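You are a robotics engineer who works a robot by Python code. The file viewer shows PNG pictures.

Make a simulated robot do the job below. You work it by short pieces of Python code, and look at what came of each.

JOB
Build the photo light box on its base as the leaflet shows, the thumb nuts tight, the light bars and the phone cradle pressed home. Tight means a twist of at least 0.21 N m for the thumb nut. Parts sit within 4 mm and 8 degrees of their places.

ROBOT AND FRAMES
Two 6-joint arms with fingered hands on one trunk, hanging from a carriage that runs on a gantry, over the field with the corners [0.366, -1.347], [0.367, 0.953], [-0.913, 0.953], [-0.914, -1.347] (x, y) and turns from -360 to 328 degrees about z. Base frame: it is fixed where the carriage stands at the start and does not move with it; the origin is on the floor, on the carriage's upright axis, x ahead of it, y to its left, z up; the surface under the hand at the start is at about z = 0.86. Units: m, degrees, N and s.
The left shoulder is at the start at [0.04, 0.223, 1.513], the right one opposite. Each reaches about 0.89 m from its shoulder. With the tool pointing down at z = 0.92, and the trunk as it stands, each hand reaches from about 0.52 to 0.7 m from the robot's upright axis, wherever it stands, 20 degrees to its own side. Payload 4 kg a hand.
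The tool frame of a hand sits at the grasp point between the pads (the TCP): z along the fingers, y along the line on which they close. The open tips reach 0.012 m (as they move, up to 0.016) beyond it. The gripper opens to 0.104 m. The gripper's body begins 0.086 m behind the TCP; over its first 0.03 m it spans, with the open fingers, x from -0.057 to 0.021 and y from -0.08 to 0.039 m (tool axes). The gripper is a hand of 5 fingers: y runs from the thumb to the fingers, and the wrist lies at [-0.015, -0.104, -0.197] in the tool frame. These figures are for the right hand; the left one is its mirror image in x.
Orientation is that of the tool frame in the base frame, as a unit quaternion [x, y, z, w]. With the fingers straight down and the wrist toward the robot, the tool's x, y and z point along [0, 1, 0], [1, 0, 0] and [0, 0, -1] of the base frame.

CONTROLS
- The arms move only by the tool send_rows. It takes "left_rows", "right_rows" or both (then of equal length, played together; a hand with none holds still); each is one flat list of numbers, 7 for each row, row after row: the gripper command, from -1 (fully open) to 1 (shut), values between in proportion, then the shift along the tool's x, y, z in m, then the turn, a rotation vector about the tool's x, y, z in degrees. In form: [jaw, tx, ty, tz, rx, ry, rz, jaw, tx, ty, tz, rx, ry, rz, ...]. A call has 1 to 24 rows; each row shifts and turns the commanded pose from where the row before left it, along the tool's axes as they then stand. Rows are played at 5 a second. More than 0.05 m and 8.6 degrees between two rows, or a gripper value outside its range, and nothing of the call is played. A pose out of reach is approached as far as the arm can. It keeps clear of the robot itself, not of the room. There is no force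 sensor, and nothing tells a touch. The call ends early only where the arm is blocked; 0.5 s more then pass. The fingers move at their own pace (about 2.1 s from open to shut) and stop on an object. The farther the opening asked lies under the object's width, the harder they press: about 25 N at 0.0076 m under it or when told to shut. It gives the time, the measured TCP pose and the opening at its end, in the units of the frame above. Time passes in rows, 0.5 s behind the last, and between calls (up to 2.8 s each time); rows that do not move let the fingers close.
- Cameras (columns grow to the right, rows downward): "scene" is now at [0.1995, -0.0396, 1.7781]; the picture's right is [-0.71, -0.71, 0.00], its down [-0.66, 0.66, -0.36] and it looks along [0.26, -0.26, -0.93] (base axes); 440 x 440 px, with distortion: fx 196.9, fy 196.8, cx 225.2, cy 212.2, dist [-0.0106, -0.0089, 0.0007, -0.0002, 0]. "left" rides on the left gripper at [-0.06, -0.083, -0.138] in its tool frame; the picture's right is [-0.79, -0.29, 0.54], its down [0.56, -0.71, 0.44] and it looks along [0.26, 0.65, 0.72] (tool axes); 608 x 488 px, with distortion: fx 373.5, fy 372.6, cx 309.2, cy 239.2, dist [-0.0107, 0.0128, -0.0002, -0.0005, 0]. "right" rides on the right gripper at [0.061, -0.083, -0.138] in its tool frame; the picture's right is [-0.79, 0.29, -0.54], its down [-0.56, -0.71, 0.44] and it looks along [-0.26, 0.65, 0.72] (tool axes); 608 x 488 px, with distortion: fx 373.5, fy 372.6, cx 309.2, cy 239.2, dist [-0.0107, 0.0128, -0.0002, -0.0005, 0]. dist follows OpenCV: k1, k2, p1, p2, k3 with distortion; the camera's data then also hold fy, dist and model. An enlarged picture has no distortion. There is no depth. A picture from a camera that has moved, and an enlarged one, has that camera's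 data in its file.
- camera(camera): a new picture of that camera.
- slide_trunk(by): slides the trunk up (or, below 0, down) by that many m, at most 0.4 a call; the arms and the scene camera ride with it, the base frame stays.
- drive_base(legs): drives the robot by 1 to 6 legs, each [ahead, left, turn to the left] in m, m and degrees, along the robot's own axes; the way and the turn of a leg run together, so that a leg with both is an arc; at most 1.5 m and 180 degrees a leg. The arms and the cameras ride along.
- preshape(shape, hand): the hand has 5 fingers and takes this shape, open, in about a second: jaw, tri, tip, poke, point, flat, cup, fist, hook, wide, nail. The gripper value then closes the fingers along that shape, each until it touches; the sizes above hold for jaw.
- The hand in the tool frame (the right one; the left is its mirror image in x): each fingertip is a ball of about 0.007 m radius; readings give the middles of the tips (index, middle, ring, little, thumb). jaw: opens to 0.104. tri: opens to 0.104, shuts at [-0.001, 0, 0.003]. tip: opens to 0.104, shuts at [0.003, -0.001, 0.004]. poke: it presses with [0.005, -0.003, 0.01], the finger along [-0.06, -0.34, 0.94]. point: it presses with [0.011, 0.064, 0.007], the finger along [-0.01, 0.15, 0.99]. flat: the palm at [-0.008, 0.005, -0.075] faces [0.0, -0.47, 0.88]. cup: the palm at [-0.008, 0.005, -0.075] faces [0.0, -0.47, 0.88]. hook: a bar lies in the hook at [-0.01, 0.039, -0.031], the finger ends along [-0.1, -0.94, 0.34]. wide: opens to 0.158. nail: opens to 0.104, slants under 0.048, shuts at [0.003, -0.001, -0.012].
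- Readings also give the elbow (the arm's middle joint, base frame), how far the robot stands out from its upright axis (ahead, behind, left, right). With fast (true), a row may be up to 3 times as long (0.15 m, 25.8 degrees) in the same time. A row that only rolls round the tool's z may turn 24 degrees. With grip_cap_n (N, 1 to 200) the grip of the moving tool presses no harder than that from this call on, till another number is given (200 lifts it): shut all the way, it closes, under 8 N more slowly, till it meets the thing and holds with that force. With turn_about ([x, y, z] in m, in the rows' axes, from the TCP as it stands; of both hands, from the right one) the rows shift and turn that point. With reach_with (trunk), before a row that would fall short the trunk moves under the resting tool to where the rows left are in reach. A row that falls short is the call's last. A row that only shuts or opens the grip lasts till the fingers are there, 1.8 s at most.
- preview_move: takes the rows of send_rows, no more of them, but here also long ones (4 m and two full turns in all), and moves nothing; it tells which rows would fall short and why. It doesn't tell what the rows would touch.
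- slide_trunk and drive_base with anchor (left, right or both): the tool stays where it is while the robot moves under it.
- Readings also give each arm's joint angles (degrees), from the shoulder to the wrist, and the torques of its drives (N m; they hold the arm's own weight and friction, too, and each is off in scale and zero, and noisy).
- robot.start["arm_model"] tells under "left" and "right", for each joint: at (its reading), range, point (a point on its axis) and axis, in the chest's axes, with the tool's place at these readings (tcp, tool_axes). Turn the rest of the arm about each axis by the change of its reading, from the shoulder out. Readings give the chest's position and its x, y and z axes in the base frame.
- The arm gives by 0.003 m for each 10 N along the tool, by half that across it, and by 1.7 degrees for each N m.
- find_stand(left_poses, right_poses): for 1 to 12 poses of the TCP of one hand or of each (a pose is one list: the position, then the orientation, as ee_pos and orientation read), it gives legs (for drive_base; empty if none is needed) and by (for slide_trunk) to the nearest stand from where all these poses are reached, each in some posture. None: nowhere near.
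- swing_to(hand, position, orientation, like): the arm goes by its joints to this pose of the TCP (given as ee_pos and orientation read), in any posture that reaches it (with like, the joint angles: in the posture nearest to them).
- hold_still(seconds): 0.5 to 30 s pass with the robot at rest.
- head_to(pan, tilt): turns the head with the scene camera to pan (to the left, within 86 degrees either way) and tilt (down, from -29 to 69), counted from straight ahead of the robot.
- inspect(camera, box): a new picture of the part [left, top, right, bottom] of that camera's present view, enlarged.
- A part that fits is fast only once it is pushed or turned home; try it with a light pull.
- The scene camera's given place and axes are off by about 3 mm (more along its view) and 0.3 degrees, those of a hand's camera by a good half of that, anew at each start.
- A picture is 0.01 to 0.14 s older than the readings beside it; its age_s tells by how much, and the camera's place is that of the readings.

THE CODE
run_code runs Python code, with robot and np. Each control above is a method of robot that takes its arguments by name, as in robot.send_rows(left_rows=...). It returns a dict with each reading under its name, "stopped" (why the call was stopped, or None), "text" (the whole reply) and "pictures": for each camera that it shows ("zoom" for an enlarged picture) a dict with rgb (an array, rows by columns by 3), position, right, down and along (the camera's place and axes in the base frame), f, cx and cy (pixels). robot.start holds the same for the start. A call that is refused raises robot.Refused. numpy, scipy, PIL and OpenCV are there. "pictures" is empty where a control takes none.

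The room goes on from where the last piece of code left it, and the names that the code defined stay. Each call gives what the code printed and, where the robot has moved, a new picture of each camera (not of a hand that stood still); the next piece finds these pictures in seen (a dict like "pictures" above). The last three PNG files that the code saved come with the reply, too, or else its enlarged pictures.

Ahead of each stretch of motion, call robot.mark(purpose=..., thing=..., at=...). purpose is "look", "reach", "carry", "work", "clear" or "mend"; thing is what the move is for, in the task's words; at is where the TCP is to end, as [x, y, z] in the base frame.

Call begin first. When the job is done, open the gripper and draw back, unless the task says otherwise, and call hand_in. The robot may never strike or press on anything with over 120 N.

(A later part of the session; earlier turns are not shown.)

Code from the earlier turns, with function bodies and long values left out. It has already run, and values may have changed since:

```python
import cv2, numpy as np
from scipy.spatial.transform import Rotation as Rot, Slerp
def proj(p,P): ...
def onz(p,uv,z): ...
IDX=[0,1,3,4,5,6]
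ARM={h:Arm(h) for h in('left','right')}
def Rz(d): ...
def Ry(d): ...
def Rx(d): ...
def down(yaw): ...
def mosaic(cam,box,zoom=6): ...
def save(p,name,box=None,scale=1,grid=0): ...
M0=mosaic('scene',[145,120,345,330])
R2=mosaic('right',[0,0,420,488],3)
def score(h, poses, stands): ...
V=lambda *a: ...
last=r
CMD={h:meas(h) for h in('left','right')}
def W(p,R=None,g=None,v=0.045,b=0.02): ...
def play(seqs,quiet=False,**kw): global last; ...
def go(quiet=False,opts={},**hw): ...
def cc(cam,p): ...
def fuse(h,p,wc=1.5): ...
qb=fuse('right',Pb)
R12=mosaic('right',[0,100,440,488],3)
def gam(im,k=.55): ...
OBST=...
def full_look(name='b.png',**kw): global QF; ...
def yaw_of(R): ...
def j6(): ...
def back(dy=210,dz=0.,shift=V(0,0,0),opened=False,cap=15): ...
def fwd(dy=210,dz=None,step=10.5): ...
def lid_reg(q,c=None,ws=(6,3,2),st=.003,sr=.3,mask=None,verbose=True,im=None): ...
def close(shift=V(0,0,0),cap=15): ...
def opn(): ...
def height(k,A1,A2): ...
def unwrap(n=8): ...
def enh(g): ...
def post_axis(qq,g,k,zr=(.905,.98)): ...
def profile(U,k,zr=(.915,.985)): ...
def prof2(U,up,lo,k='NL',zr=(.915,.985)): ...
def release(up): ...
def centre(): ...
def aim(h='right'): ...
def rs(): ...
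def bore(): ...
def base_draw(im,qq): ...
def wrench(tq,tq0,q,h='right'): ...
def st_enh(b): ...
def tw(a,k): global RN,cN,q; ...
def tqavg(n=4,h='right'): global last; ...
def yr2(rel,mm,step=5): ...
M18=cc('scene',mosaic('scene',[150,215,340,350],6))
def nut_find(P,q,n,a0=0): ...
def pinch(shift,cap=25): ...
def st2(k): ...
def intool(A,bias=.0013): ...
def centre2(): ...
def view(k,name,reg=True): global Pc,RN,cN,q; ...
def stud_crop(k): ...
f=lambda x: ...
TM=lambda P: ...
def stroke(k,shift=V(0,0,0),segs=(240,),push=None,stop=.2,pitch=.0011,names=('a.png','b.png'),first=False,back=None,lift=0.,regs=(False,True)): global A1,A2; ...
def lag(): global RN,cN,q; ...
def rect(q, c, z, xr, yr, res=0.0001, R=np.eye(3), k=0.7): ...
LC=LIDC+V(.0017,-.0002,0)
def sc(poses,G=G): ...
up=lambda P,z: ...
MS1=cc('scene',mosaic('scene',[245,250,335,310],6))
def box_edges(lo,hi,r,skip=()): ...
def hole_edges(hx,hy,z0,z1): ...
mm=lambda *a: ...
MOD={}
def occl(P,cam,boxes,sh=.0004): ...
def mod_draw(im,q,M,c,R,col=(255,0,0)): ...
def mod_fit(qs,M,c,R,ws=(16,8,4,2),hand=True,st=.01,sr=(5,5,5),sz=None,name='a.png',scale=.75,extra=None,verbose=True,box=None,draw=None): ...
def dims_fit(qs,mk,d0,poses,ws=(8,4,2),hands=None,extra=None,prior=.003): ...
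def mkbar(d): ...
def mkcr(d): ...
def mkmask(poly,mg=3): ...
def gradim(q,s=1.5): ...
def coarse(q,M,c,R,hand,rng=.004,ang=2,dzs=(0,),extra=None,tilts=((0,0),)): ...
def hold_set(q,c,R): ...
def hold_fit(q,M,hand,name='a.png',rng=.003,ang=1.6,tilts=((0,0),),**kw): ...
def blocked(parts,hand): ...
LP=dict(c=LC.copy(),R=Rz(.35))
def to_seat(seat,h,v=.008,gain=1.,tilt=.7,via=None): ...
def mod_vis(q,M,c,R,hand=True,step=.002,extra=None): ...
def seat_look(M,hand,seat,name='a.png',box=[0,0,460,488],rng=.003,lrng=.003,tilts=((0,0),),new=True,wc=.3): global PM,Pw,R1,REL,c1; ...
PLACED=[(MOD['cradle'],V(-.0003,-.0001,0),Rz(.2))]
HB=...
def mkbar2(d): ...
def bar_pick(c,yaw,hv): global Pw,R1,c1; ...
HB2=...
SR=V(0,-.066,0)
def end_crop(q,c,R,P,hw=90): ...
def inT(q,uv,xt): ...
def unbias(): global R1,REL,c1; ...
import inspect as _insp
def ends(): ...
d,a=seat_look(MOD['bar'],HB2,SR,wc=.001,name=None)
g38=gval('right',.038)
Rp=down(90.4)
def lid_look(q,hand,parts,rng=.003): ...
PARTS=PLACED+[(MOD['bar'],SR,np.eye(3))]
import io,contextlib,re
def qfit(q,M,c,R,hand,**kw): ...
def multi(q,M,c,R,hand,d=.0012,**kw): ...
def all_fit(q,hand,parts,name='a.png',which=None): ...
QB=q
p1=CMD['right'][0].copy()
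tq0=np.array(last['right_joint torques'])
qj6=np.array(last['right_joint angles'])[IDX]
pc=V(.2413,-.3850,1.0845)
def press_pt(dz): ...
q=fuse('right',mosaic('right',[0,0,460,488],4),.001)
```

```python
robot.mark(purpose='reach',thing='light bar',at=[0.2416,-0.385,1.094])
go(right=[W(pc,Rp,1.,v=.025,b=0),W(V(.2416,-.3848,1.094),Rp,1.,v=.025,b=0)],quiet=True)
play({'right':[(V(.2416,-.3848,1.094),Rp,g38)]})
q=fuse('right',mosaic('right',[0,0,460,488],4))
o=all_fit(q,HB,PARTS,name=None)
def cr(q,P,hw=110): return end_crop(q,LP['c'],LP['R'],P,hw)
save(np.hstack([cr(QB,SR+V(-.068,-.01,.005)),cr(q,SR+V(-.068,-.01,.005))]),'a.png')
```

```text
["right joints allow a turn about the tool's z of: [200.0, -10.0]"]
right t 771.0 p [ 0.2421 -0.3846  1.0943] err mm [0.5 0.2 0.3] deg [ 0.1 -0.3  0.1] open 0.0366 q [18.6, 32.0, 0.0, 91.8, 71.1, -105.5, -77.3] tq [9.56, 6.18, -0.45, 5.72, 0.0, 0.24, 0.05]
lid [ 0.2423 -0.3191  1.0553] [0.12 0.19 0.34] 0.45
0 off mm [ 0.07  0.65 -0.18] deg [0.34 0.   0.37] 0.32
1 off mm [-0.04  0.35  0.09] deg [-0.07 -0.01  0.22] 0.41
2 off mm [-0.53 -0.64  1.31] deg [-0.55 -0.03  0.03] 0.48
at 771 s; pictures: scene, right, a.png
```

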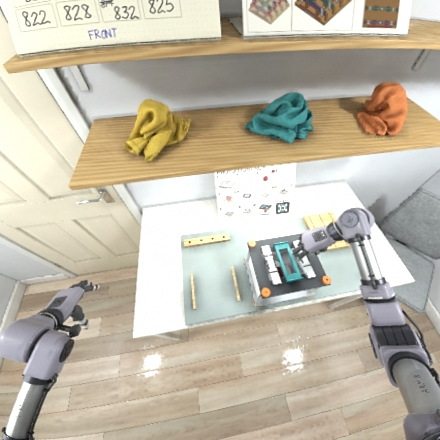

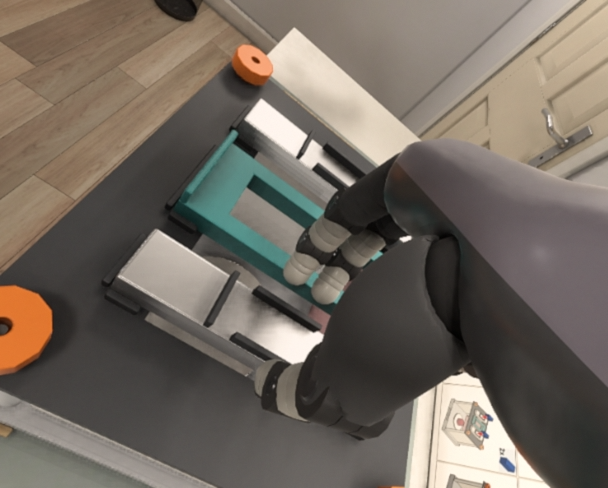

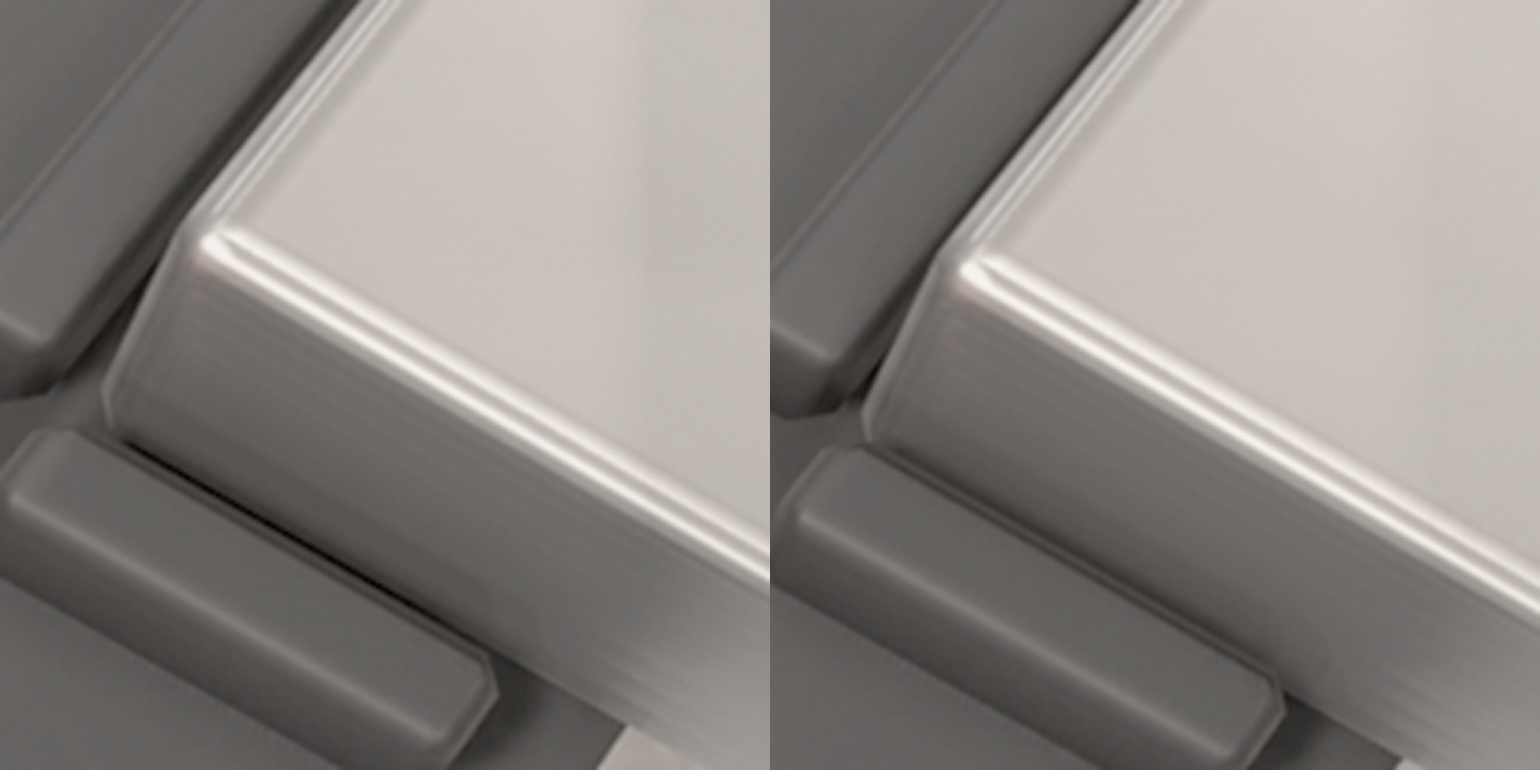

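```python
rs()
pg=V(.2414,-.3846,1.0752)
robot.mark(purpose='reach',thing='light bar',at=list(pg))
go(right=[W(pg,Rp,g38,v=.025,b=0)],quiet=True)
play({'right':[(pg,Rp,1.)]},grip_cap_n=15)
tq0=np.array(last['right_joint torques']); qj6=np.array(last['right_joint angles'])[IDX]
q=fuse('right',mosaic('right',[0,0,460,488],4),.001); o=all_fit(q,HB2,PARTS,name=None,which=[2]); Pw=q; IMA=ends()
robot.mark(purpose='work',thing='light bar',at=list(pg+V(0,0,.003)))
go(right=[W(pg+V(0,0,.0034),Rp,1.,v=.006,b=0)])
print(wrench(np.array(last['right_joint torques']),tq0,qj6))
q=fuse('right',mosaic('right',[0,0,460,488],4),.001); o=all_fit(q,HB2,PARTS,name=None,which=[2]); Pw=q
save(np.vstack([IMA,ends()]),'a.png',scale=.8)
```

```text
["right joints allow a turn about the tool's z of: [200.0, -10.0]"]
right t 773.1 p [ 0.2421 -0.3846  1.0754] err mm [0.7 0.  0.2] deg [ 0.1 -0.2  0.1] open 0.0268 q [18.3, 30.6, 0.0, 89.2, 69.0, -104.3, -80.1] tq [9.66, 6.28, -0.37, 6.09, -0.11, 0.14, 0.03]
lid [ 0.2429 -0.3189  1.0562] [0.15 0.05 0.37] 0.38
2 off mm [-0.6  -0.5   0.96] deg [-0.49  0.51  0.31] 0.64
["right joints allow a turn about the tool's z of: [200.0, -10.0]"]
right t 773.7 p [ 0.2416 -0.3843  1.076 ] err mm [ 0.2  0.3 -2.6] deg [ 0.1 -0.2  0.1] open 0.0252 q [18.3, 30.7, 0.0, 89.5, 69.1, -104.4, -79.8] tq [11.34, 6.57, -0.2, 7.35, 0.2, -0.03, 0.09]
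(array([-0.88,  0.31,  4.85,  0.02]), array([0.41, 0.45, 0.83, 0.05]))
lid [ 0.2425 -0.3194  1.0559] [0.11 0.05 0.31] 0.4
2 off mm [-0.19 -0.51  0.88] deg [-0.51  0.03 -0.03] 0.46
at 774 s; pictures: scene, right, a.png
```

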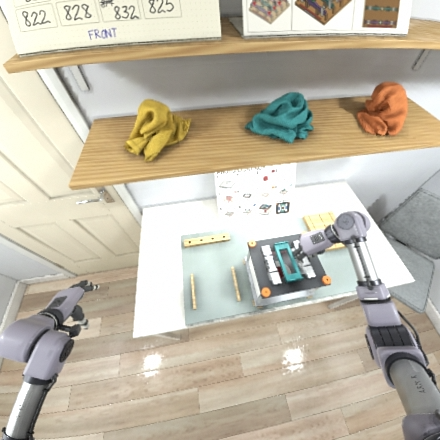

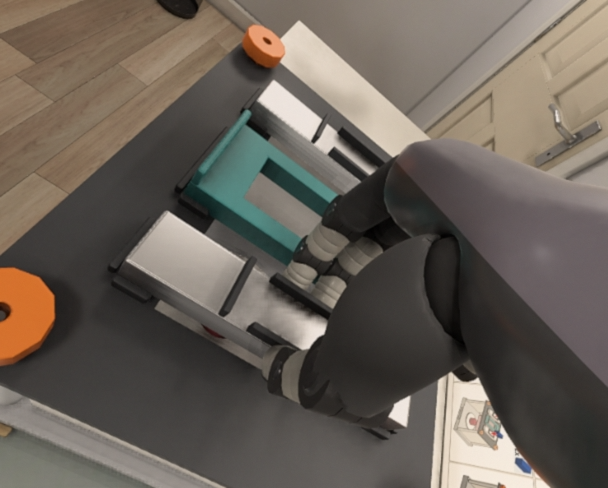

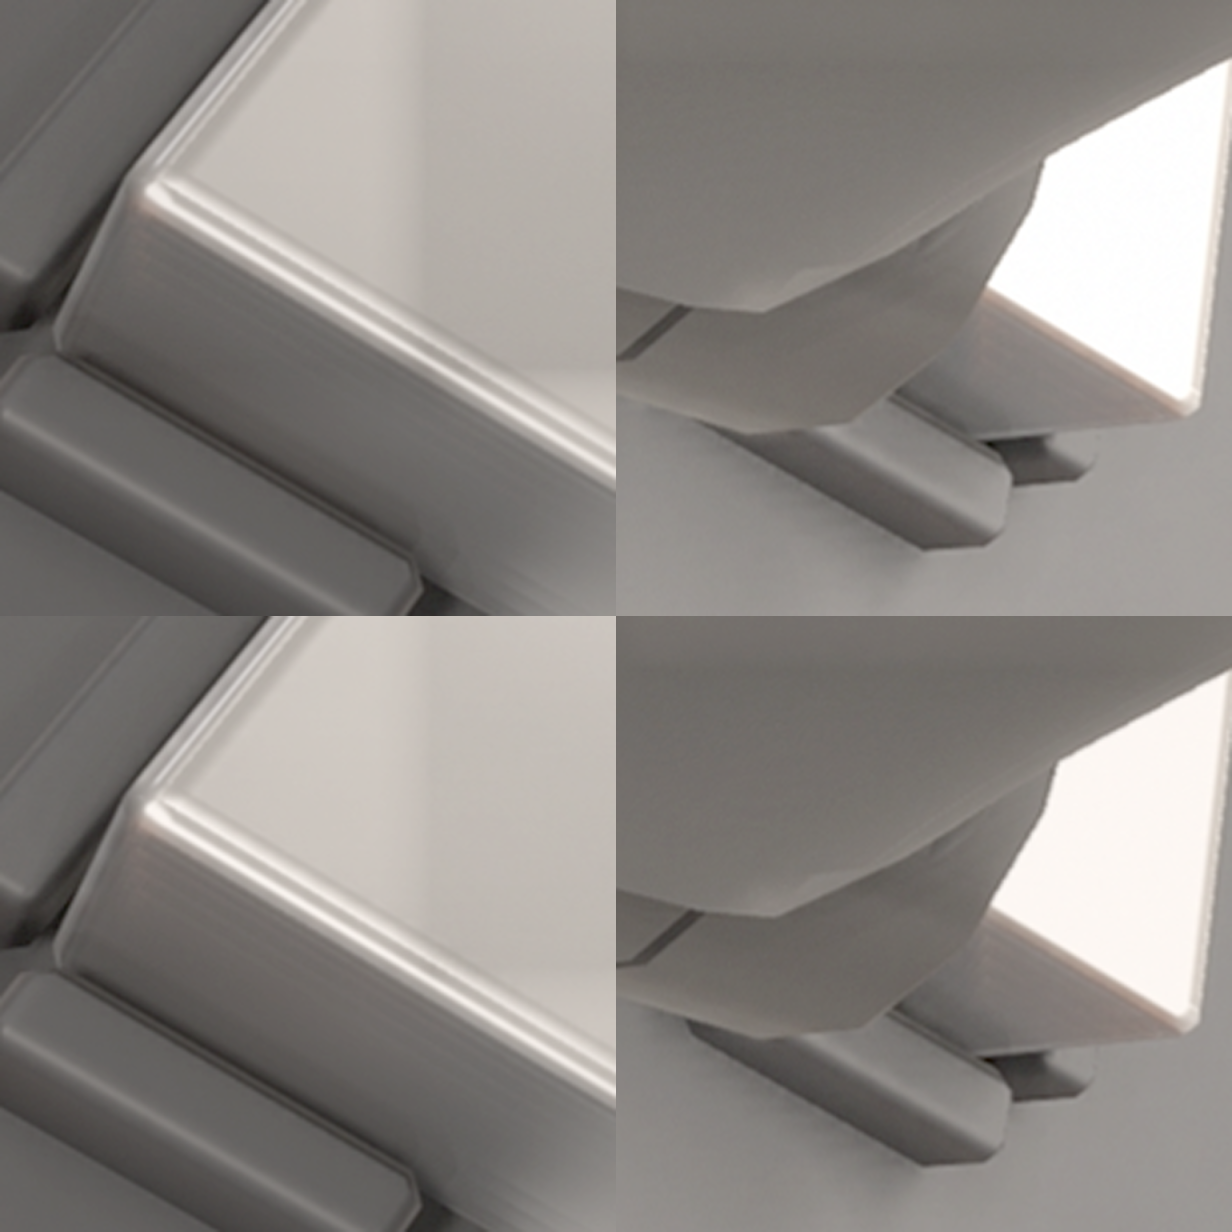

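```python
PLACED.append((MOD['bar'],SR.copy(),np.eye(3)))
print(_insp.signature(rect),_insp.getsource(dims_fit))
qs=cc('scene',MS1)
u=proj(qs,V(.21,-.76,.88)); print(u,qs['position'],qs['f'],qs['rgb'].shape)
s=robot.camera(camera='scene')['pictures']['scene']; u2=proj(cc('scene',s),V(.21,-.76,.88)); print(u2)
z=robot.inspect(camera='scene',box=[int(u2[0])-37,int(u2[1])-37,int(u2[0])+37,int(u2[1])+37])['pictures']['zoom']
a=cv2.resize(qs['rgb'][int(u[1])-200:int(u[1])+200,int(u[0])-200:int(u[0])+200],(800,800),interpolation=cv2.INTER_CUBIC)
save(np.hstack([a,cv2.resize(z['rgb'],(800,800),interpolation=cv2.INTER_CUBIC)]),'a.png')
```

```text
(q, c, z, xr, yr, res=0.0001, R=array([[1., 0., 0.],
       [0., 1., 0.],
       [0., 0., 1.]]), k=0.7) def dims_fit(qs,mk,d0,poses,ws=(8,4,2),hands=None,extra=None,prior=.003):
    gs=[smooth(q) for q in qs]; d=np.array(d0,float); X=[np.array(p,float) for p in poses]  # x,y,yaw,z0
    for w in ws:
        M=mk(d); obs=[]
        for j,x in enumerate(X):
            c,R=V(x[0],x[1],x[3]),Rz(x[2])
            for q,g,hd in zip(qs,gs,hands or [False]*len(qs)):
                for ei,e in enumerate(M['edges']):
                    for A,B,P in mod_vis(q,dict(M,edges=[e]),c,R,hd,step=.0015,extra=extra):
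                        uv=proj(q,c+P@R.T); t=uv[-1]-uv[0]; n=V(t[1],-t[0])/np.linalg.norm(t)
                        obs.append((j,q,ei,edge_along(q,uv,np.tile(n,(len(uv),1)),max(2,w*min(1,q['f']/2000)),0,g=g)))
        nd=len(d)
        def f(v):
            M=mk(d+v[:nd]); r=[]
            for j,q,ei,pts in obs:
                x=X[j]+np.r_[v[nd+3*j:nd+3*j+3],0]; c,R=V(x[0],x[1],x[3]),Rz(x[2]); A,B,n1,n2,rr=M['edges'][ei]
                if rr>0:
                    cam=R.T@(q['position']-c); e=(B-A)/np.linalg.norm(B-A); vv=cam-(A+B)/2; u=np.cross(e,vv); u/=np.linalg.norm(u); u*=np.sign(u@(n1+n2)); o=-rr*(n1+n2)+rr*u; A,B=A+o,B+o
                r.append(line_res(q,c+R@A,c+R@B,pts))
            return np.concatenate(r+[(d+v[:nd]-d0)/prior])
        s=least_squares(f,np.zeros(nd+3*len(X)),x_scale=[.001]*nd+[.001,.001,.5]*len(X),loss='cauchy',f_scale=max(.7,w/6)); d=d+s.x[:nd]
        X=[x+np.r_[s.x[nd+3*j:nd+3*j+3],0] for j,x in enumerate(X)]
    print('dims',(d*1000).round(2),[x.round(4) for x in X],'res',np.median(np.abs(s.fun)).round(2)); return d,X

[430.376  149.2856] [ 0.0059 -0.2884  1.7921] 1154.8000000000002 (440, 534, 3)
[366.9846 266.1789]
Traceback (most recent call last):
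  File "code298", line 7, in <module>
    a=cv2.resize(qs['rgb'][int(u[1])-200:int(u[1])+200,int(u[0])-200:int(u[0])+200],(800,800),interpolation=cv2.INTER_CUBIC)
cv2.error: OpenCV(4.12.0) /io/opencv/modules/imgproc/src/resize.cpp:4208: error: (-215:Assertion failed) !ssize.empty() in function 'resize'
at 774 s; pictures: 4680_zoom.png
```

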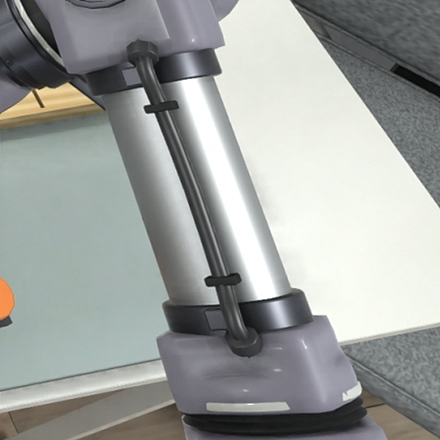

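```python
save(qs['rgb'][60:260,330:534],'a.png',scale=5)
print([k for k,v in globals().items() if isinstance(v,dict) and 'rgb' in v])
for k,v in list(globals().items()):
    if isinstance(v,dict) and 'rgb' in v:
        try:
            for P in (V(.245,-.78,.87),V(.17,-.75,.88)):
                u=proj(v,P); h,w=v['rgb'].shape[:2]
                if 0<u[0]<w and 0<u[1]<h and (P-v['position'])@v['along']>0: print(k,u.round(),v['position'].round(3),round(v['f']),'px/mm',round(v['f']/np.linalg.norm(P-v['position'])/1000,2))
        except Exception as e: pass
```

```text
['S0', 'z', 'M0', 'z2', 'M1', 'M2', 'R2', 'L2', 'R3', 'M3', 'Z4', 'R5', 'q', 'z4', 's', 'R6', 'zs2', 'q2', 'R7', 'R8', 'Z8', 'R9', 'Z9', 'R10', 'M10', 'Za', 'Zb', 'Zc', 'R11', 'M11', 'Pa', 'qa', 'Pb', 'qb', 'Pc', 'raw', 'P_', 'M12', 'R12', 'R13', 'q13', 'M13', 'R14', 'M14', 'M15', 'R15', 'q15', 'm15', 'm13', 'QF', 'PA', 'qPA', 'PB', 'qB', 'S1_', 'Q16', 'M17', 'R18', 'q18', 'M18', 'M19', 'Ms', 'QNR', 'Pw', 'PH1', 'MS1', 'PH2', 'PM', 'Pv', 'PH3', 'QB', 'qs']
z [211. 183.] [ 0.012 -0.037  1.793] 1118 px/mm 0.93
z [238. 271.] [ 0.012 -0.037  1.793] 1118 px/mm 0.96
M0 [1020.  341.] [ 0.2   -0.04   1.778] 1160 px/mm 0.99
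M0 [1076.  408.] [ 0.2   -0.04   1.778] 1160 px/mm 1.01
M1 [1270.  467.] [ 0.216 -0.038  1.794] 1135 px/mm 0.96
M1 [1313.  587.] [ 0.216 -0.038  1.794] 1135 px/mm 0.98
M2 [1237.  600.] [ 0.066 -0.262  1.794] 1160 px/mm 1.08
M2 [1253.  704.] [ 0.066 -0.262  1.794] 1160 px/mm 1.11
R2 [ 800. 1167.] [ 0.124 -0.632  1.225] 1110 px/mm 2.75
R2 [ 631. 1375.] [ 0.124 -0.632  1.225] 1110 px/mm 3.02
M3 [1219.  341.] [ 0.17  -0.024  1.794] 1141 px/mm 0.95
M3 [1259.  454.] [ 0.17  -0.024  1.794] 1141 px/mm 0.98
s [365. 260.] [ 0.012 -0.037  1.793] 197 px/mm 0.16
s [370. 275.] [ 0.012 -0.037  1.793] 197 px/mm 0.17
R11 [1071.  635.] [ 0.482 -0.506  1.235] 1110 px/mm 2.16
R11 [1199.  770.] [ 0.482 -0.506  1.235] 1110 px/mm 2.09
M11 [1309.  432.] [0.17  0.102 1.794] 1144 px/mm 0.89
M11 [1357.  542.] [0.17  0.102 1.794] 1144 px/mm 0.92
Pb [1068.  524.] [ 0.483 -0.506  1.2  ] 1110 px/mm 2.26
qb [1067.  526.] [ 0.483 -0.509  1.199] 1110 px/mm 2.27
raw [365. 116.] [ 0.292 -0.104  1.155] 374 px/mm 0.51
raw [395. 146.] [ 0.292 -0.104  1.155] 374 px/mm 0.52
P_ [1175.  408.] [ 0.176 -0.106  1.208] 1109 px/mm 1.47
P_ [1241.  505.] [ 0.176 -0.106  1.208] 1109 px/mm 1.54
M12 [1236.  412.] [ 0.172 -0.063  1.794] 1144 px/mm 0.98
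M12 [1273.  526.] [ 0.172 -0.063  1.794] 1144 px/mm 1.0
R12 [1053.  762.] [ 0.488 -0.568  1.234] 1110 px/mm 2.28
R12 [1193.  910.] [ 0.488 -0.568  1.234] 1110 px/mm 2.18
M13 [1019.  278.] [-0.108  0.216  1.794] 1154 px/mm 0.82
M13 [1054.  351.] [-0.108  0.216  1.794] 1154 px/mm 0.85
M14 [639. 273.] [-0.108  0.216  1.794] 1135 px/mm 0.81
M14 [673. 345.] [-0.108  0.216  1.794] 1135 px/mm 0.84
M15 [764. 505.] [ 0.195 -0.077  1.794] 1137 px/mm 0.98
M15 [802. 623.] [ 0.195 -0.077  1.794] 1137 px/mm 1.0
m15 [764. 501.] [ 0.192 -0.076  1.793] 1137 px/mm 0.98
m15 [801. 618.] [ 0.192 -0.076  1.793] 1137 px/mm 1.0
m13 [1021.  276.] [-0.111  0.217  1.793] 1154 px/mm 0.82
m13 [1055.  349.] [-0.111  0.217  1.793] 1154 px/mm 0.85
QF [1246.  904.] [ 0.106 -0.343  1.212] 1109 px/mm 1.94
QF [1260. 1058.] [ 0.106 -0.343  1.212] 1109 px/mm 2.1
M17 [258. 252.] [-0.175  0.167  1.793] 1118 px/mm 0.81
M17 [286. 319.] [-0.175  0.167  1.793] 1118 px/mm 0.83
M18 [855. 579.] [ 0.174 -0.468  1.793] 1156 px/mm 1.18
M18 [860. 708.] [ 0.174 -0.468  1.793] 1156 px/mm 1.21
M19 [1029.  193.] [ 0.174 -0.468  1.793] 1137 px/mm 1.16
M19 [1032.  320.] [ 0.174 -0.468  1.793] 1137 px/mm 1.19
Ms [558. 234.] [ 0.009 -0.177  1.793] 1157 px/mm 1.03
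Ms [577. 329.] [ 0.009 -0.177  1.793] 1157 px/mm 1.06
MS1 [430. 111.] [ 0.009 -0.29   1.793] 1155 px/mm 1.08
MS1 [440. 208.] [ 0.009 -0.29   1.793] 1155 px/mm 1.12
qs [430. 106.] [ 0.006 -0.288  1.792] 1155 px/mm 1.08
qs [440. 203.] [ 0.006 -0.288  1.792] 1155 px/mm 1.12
at 774 s; pictures: a.png
```

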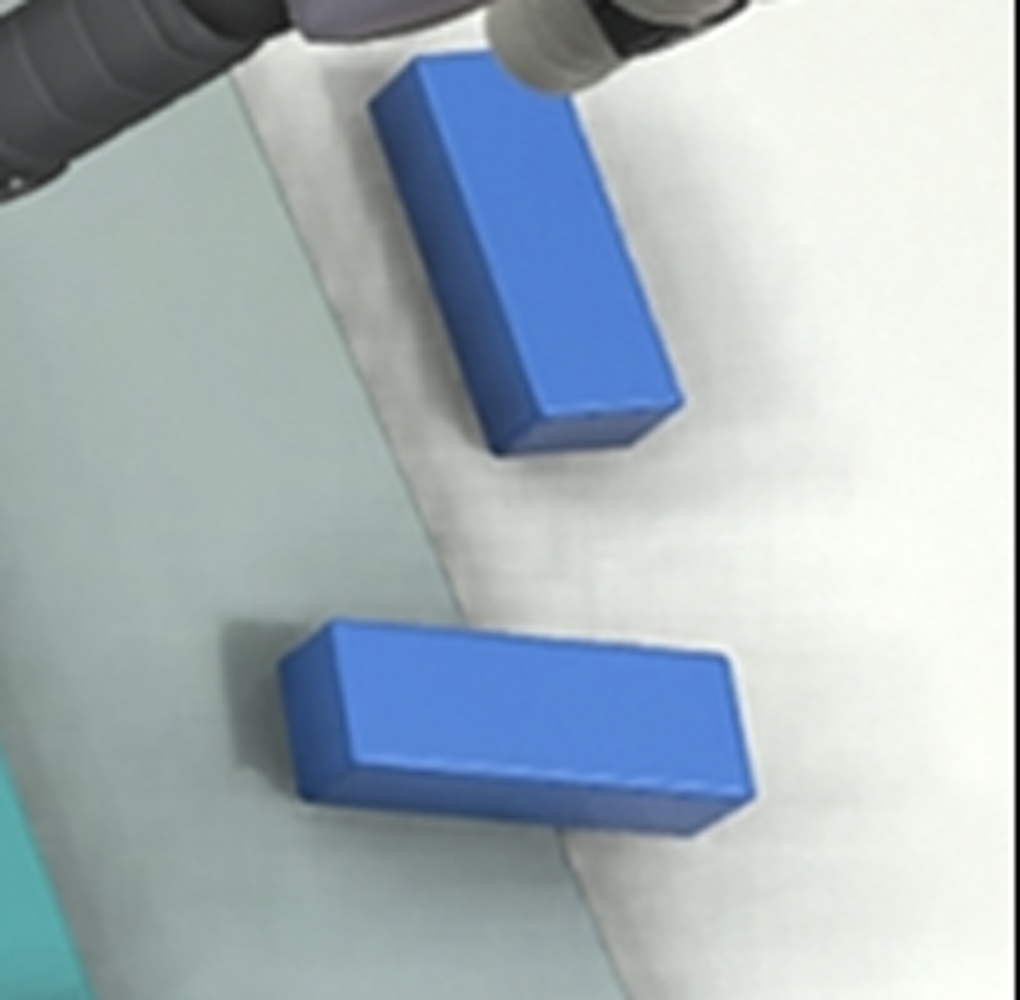

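```python
views={'R2':cc('right',R2),'R12':cc('right',R12),'qb':qb,'QF':QF,'M18':cc('scene',M18),'M0':cc('scene',M0)}
ims=[]
for k,v in views.items():
    P=V(.21,-.765,.88); u=proj(v,P); sc=v['f']/np.linalg.norm(P-v['position']); hw=int(.1*sc)
    M=np.float32([[250/hw,0,250-u[0]*250/hw],[0,250/hw,250-u[1]*250/hw]])
    im=cv2.warpAffine(v['rgb'],M,(500,500),flags=cv2.INTER_CUBIC); cv2.putText(im,k,(10,30),0,1,(255,0,0),2); ims.append(im)
save(np.vstack([np.hstack(ims[:3]),np.hstack(ims[3:])]),'a.png')
```

```text
at 774 s; pictures: a.png
```

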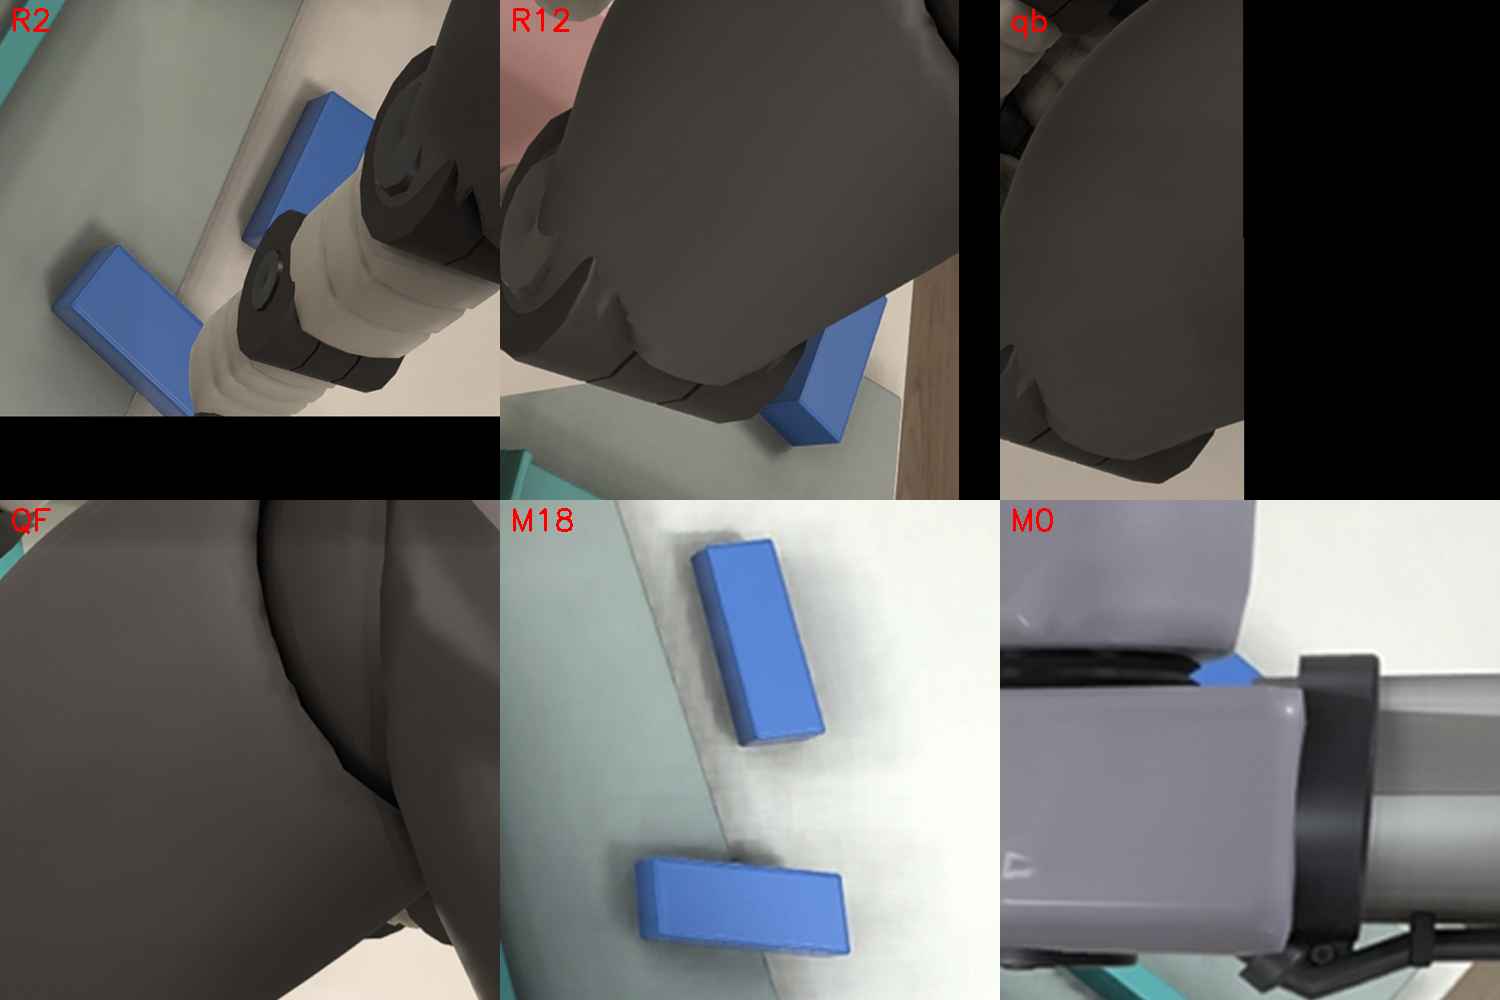

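```python
def mkpack(d):
    lo=V(-d[0]/2,-d[1]/2,0); hi=V(d[0]/2,d[1]/2,d[2]); return dict(boxes=[(lo,hi)],edges=box_edges(lo,hi,.0008),draw=[])
def topfit(q,uvs,z): 
    P=np.array([onz(q,u,z) for u in uvs]) ; return P
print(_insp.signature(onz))
ua=np.array([[415,57],[565,55],[685,403],[540,418]])/5+[330,60]; ub=np.array([[335,620],[730,655],[755,797],[352,767]])/5+[330,60]
for uu,z in((ua,.880),(ub,.893)):
    P=np.array([onz(qs,u,z) for u in uu]); print(P.round(4),P.mean(0),[round(np.linalg.norm(P[i]-P[(i+1)%4]),4) for i in range(4)],np.degrees(np.arctan2(*(P[0]-P[3])[1::-1])),np.degrees(np.arctan2(*(P[0]-P[1])[1::-1])))
```

```text
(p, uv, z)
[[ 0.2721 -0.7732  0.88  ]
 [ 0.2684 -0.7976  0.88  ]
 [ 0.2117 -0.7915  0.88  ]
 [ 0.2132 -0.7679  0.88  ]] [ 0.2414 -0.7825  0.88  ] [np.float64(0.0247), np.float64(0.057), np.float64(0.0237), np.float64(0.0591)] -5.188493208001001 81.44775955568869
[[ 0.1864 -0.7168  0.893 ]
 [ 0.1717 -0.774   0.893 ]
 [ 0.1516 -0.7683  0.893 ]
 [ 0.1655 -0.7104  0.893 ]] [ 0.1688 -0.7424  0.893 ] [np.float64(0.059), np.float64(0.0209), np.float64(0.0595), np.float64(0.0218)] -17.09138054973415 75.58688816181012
at 774 s; pictures: none, as the robot has not moved
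```

```python
m18=views['M18']
dB,XB=dims_fit([qs],mkpack,[.0595,.022,.02],[[.1688,-.7424,75,.8728]],ws=(8,4,2))
dB2,XB2=dims_fit([m18],mkpack,[.0595,.022,.02],[[.1688,-.7424,75,.8728]],ws=(12,8,4,2))
for z0 in(.860,.8728):
    P=np.array([onz(qs,u,z0+.02) for u in ua]).mean(0)
    dA,XA=dims_fit([qs],mkpack,[.0595,.022,.02],[[P[0],P[1],-6,z0]],ws=(8,4,2))
    dA2,XA2=dims_fit([m18],mkpack,[.0595,.022,.02],[[P[0],P[1],-6,z0]],ws=(12,8,4,2))
    dA3,XA3=dims_fit([views['R2']],mkpack,[.0595,.022,.02],[[P[0],P[1],-6,z0]],ws=(16,8,4,2),hands=[lambda q,uv,P: uv[:,0]<835])
```

```text
dims [59.15 21.69 24.46] [array([ 0.1687, -0.7404, 75.5642,  0.8728])] res 0.22
dims [60.11 20.04 22.48] [array([ 0.1695, -0.7443, 75.3588,  0.8728])] res 0.33
dims [59.55 23.28 22.2 ] [array([ 0.2418, -0.7812, -4.5274,  0.86  ])] res 0.19
dims [59.8  23.47 22.53] [array([ 0.241 , -0.7819, -4.4439,  0.86  ])] res 0.21
dims [61.56 19.45 34.03] [array([ 0.2415, -0.7788, -4.7676,  0.86  ])] res 0.37
dims [58.75 22.89 21.92] [array([ 0.2386, -0.7744, -4.3632,  0.8728])] res 0.2
dims [58.93 23.11 22.39] [array([ 0.2401, -0.7776, -4.5052,  0.8728])] res 0.23
dims [62.9  17.97 22.41] [array([ 0.2381, -0.7734, -4.733 ,  0.8728])] res 0.24
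at 774 s; pictures: none, as the robot has not moved
```

```python
ims=[]
for k,P in (('R2',V(.176,-.716,.884)),('R12',V(.176,-.716,.884)),('R2',V(.262,-.78,.872))):
    v=views[k]; u=proj(v,P); sc=v['f']/np.linalg.norm(P-v['position']); hw=.028*sc
    M=np.float32([[250/hw,0,250-u[0]*250/hw],[0,250/hw,250-u[1]*250/hw]])
    im=cv2.warpAffine(gam(v['rgb'],.7),M,(500,500),flags=cv2.INTER_CUBIC); ims.append(im); print(k,u,hw)
save(np.hstack(ims),'a.png')
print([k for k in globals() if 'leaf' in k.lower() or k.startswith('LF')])
import os; print([f for f in os.listdir('.') if not f.endswith('zoom.png')][:80])
```

```text
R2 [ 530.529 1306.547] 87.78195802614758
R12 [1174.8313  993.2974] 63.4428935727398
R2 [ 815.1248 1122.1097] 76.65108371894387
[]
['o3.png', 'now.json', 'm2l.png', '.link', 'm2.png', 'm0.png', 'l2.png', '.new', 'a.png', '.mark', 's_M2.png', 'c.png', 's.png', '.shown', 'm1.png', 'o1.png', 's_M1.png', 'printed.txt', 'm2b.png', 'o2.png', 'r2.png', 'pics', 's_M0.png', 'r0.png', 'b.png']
at 774 s; pictures: a.png
```

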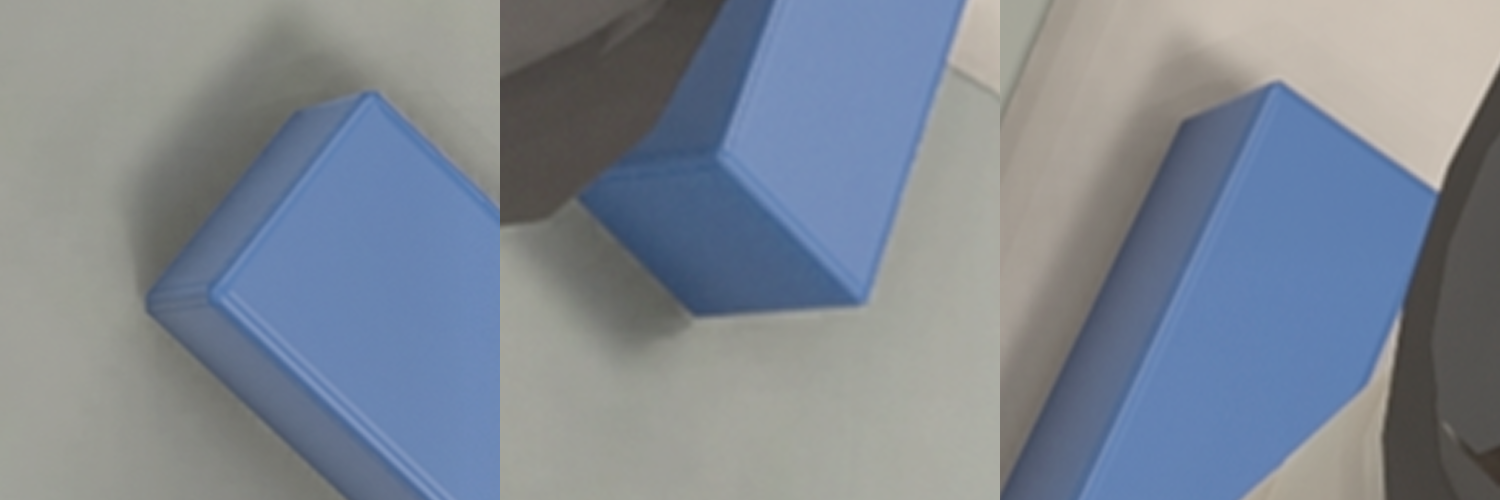

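```python
def unc(k,P,pt,off):
    v=views[k]; u=proj(v,P); sc=v['f']/np.linalg.norm(P-v['position']); hw=.028*sc
    return u+(np.array(pt,float)-[off+250,250])*hw/250
def hgt(v,ub_,ut,z0):
    B=onz(v,ub_,z0); hs=np.arange(.015,.03,.0001); e=[np.linalg.norm(proj(v,B+V(0,0,h))-ut) for h in hs]; return hs[np.argmin(e)],min(e)
P=V(.176,-.716,.884); v=views['R12']
h,e=hgt(v,unc('R12',P,(692,320),500),unc('R12',P,(867,305),500),.8728); print(h,e,np.linalg.norm(onz(v,unc('R12',P,(867,305),500),.8728+h)-onz(v,unc('R12',P,(718,155),500),.8728+h)))
v=views['R2']
h,e=hgt(v,unc('R2',P,(296,112),0),unc('R2',P,(374,88),0),.8728); print(h,e,np.linalg.norm(onz(v,unc('R2',P,(374,88),0),.8728+h)-onz(v,unc('R2',P,(210,297),0),.8728+h)))
P=V(.262,-.78,.872)
h,e=hgt(v,unc('R2',P,(1183,120),1000),unc('R2',P,(1279,79),1000),.86); print(h,e,np.linalg.norm(onz(v,unc('R2',P,(1279,79),1000),.86+h)-onz(v,unc('R2',P,(1440,190),1000),.86+h)))
```

```text
0.023899999999999946 0.36367941656973557 0.021010119224775328
0.02469999999999994 0.6062235899385758 0.02127593411507033
0.02179999999999996 0.15499727897784438 0.021716611383368285
at 774 s; pictures: none, as the robot has not moved
```

```python
lf=mosaic('scene',[212,160,300,222],6); save(lf['rgb'],'a.png',scale=2.5)
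lh=mosaic('right',[430,360,608,488],5); save(lh['rgb'],'b.png',scale=1.3)
```

```text
at 774 s; pictures: a.png, b.png
```

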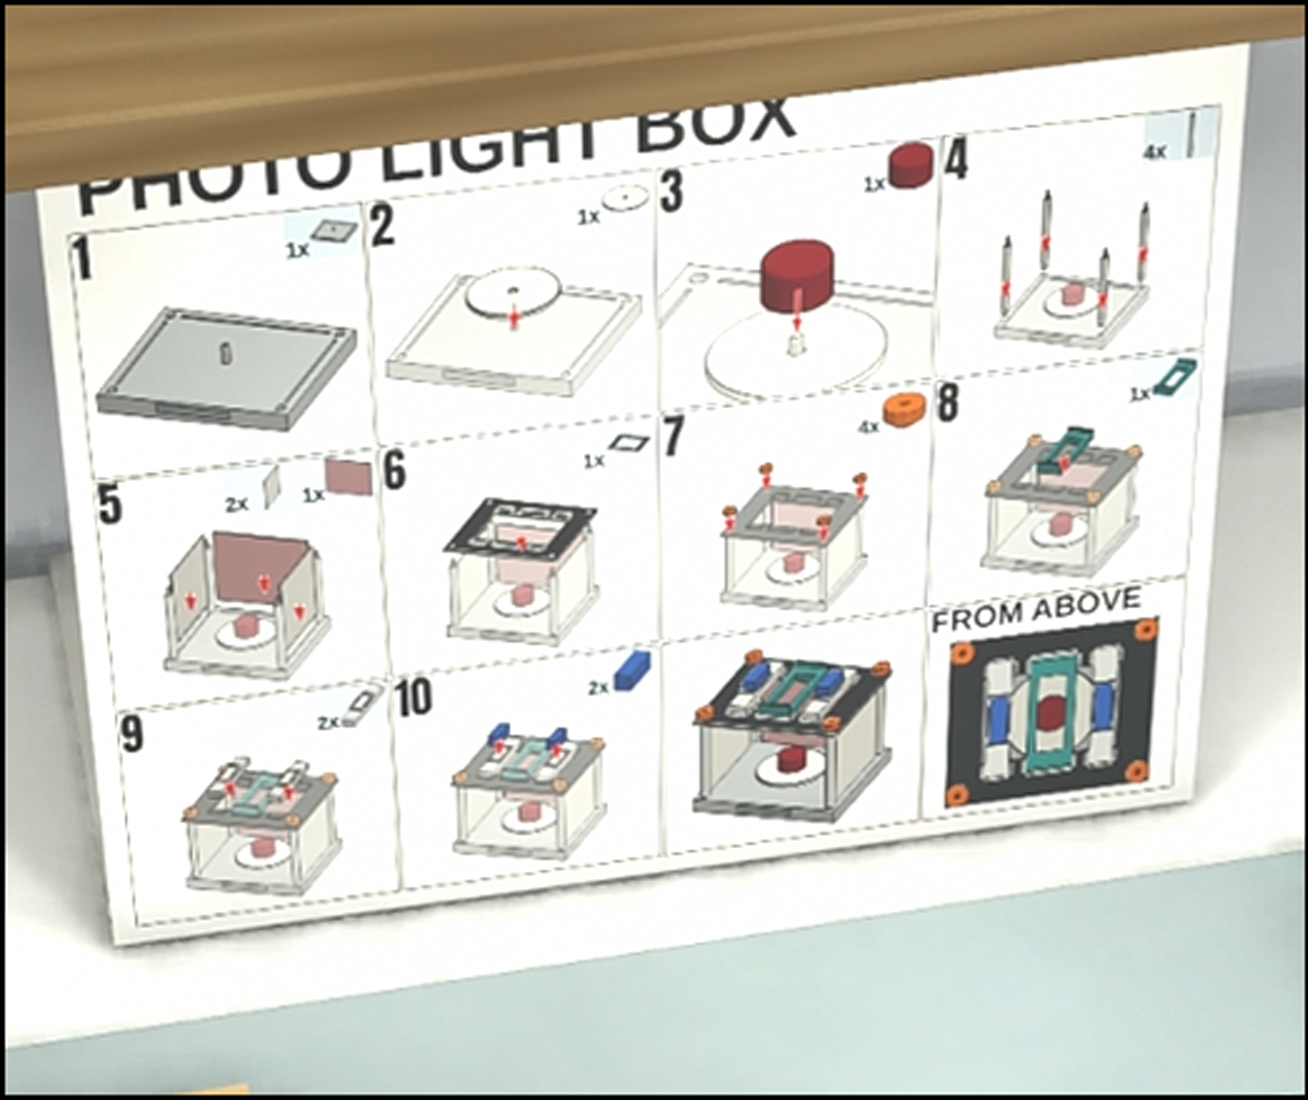

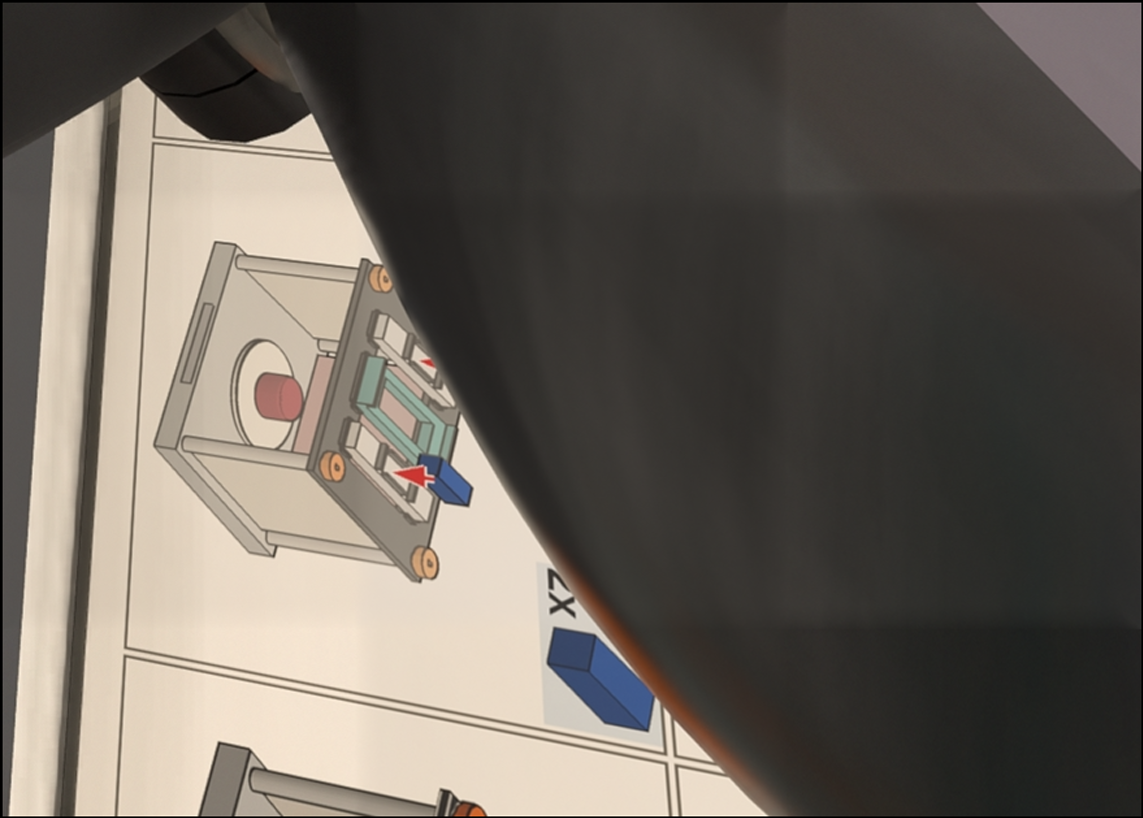

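```python
print(ARM['right'].rng); print({k:(np.round(v[0],3).tolist(),np.round(v[1],3).tolist()) for k,v in OBST.items()})
xs=np.arange(-.50,-.14,.04); 
def table(poses,ys,zc=1.513,hd=0):
    S=np.array([[x,y,hd,zc] for y in ys for x in xs]); m=score('right',poses,S).reshape(len(ys),len(xs))
    print('   x:  ',' '.join('%5.2f'%x for x in xs))
    for y,r in zip(ys,m): print('y %5.2f'%y,' '.join('%5.2f'%v if v>0 else '    .' for v in r))
PB_=V(.1687,-.7415,.894)
print('B pick'); table([(PB_+V(0,0,.1),down(-14.5)),(PB_,down(-14.5))],np.arange(-.7,-.24,.05))
print('B lift+turn'); table([(PB_,down(-14.5)),(PB_+V(0,0,.06),down(-14.5)),(V(.22,-.72,1.115),down(90))],np.arange(-.6,-.24,.05))
PA_=V(.2414,-.7815,.873)
for th in(-45,45):
    print('A pick',th); table([(PA_+V(0,0,.06),Rx(th)@down(-4.5)),(PA_,Rx(th)@down(-4.5))],np.arange(-.8,-.19,.1))
    print('A place',-th); table([(V(.243,-.385,1.12),Rx(-th)@down(0)),(V(.243,-.385,1.088),Rx(-th)@down(0))],np.arange(-.4,.21,.1))
```

```text
[[ -66.  170.]
 [ -23.  147.]
 [   2.  144.]
 [-164.  164.]
 [-115.  115.]
 [-172.  172.]]
{'box': ([0.131, -0.449, 0.87], [0.352, -0.189, 1.057]), 'rack': ([0.317, -0.737, 0.87], [0.527, -0.562, 0.901]), 'shelf': ([0.44, -1.2, 1.385], [0.8, 0.31, 1.41]), 'leaf': ([0.57, -0.53, 0.86], [0.8, -0.1, 1.15]), 'nNL': ([0.133, -0.217, 1.05], [0.159, -0.191, 1.073]), 'nFR': ([0.322, -0.447, 1.05], [0.348, -0.421, 1.073]), 'nFL': ([0.323, -0.217, 1.05], [0.349, -0.191, 1.073]), 'nNR': ([0.132, -0.447, 1.05], [0.158, -0.421, 1.073])}
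B pick
   x:   -0.50 -0.46 -0.42 -0.38 -0.34 -0.30 -0.26 -0.22 -0.18
y -0.70     .     .     .     .     .     .     .     .     .
y -0.65     .     .     .     .     .     .     .     .     .
y -0.60     .  0.43  0.30  0.15     .     .     .     .     .
y -0.55     .  0.60  0.67  0.57  0.45  0.31  0.16     .     .
y -0.50     .  0.70  1.08  1.02  0.95  0.88  0.80  0.71  0.61
y -0.45     .  0.71  1.28  1.49  1.48  1.47  1.47  1.46  1.45
y -0.40     .  0.58  1.32  1.60  1.73  1.79  1.83  1.83  1.80
y -0.35     .     .  1.24  1.62  1.74  1.80  1.83  1.82  1.79
y -0.30     .     .  0.88  1.42  1.61  1.69  1.72  1.71  1.66
y -0.25     .     .     .  1.06  1.36  1.48  1.51  1.49  1.42
B lift+turn
   x:   -0.50 -0.46 -0.42 -0.38 -0.34 -0.30 -0.26 -0.22 -0.18
y -0.60     .     .  0.41  0.29  0.14     .     .     .     .
y -0.55     .     .  0.75  0.66  0.40  0.15     .     .     .
y -0.50     .     .  0.60  0.68  0.37  0.18  0.08  0.06  0.13
y -0.45     .     .  0.03  0.67  0.38  0.25  0.24  0.35  0.59
y -0.40     .     .     .  0.70  0.40  0.32  0.38  0.60  0.98
y -0.35     .     .     .  0.45  0.43  0.35  0.46  0.75  1.23
y -0.30     .     .     .     .  0.50  0.35  0.46  0.78  1.13
y -0.25     .     .     .     .     .  0.35  0.39  0.68  1.04
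A pick -45
   x:   -0.50 -0.46 -0.42 -0.38 -0.34 -0.30 -0.26 -0.22 -0.18
y -0.80     .     .     .     .     .     .     .     .     .
y -0.70     .     .     .     .     .     .     .     .     .
y -0.60     .     .     .     .     .     .  0.21  0.11  0.01
y -0.50     .     .     .     .     .  0.75  0.83  0.76  0.71
y -0.40     .     .     .     .     .  0.73  0.95  1.06  1.11
y -0.30     .     .     .     .     .  0.44  0.70  0.82  0.89
y -0.20     .     .     .     .     .     .  0.29  0.48  0.57
A place 45
   x:   -0.50 -0.46 -0.42 -0.38 -0.34 -0.30 -0.26 -0.22 -0.18
y -0.40     .  0.57  0.43  0.27  0.08     .     .     .     .
y -0.30     .  1.20  1.22  1.17  1.11  1.04  0.96  0.87  0.77
y -0.20     .  1.00  1.50  1.78  1.93  1.98  1.92  1.66  1.23
y -0.10     .  0.09  1.12  1.48  1.67  1.74  1.70  1.56  1.32
y -0.00     .     .     .  0.92  1.28  1.44  1.47  1.37  0.85
y  0.10     .     .     .     .     .  0.83  1.08  1.15  0.93
y  0.20     .     .     .     .     .     .     .     .  0.59
A pick 45
   x:   -0.50 -0.46 -0.42 -0.38 -0.34 -0.30 -0.26 -0.22 -0.18
y -0.80     .     .     .     .     .  0.44  0.32  0.21  0.10
y -0.70     .     .     .     .  0.06  0.89  1.16  1.12  1.08
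y -0.60     .     .     .     .     .  0.75  1.07  1.22  1.28
y -0.50     .     .     .     .     .     .  0.75  1.01  1.12
y -0.40     .     .     .     .     .     .     .  0.01  0.74
y -0.30     .     .     .     .     .     .     .     .     .
y -0.20     .     .     .     .     .     .     .     .     .
A place -45
   x:   -0.50 -0.46 -0.42 -0.38 -0.34 -0.30 -0.26 -0.22 -0.18
y -0.40     .     .     .     .     .     .     .     .     .
y -0.30     .     .     .     .     .     .     .     .     .
y -0.20     .  0.30  0.14     .     .     .     .     .     .
y -0.10     .  0.85  0.74  0.63  0.50  0.36  0.19     .     .
y -0.00     .  1.02  1.41  1.42  1.39  1.37  1.34  1.31  1.27
y  0.10     .  0.76  1.28  1.58  1.78  1.90  1.98  2.01  1.89
y  0.20     .     .  0.88  1.37  1.67  1.85  1.97  1.84  1.42
at 774 s; pictures: none, as the robot has not moved
```

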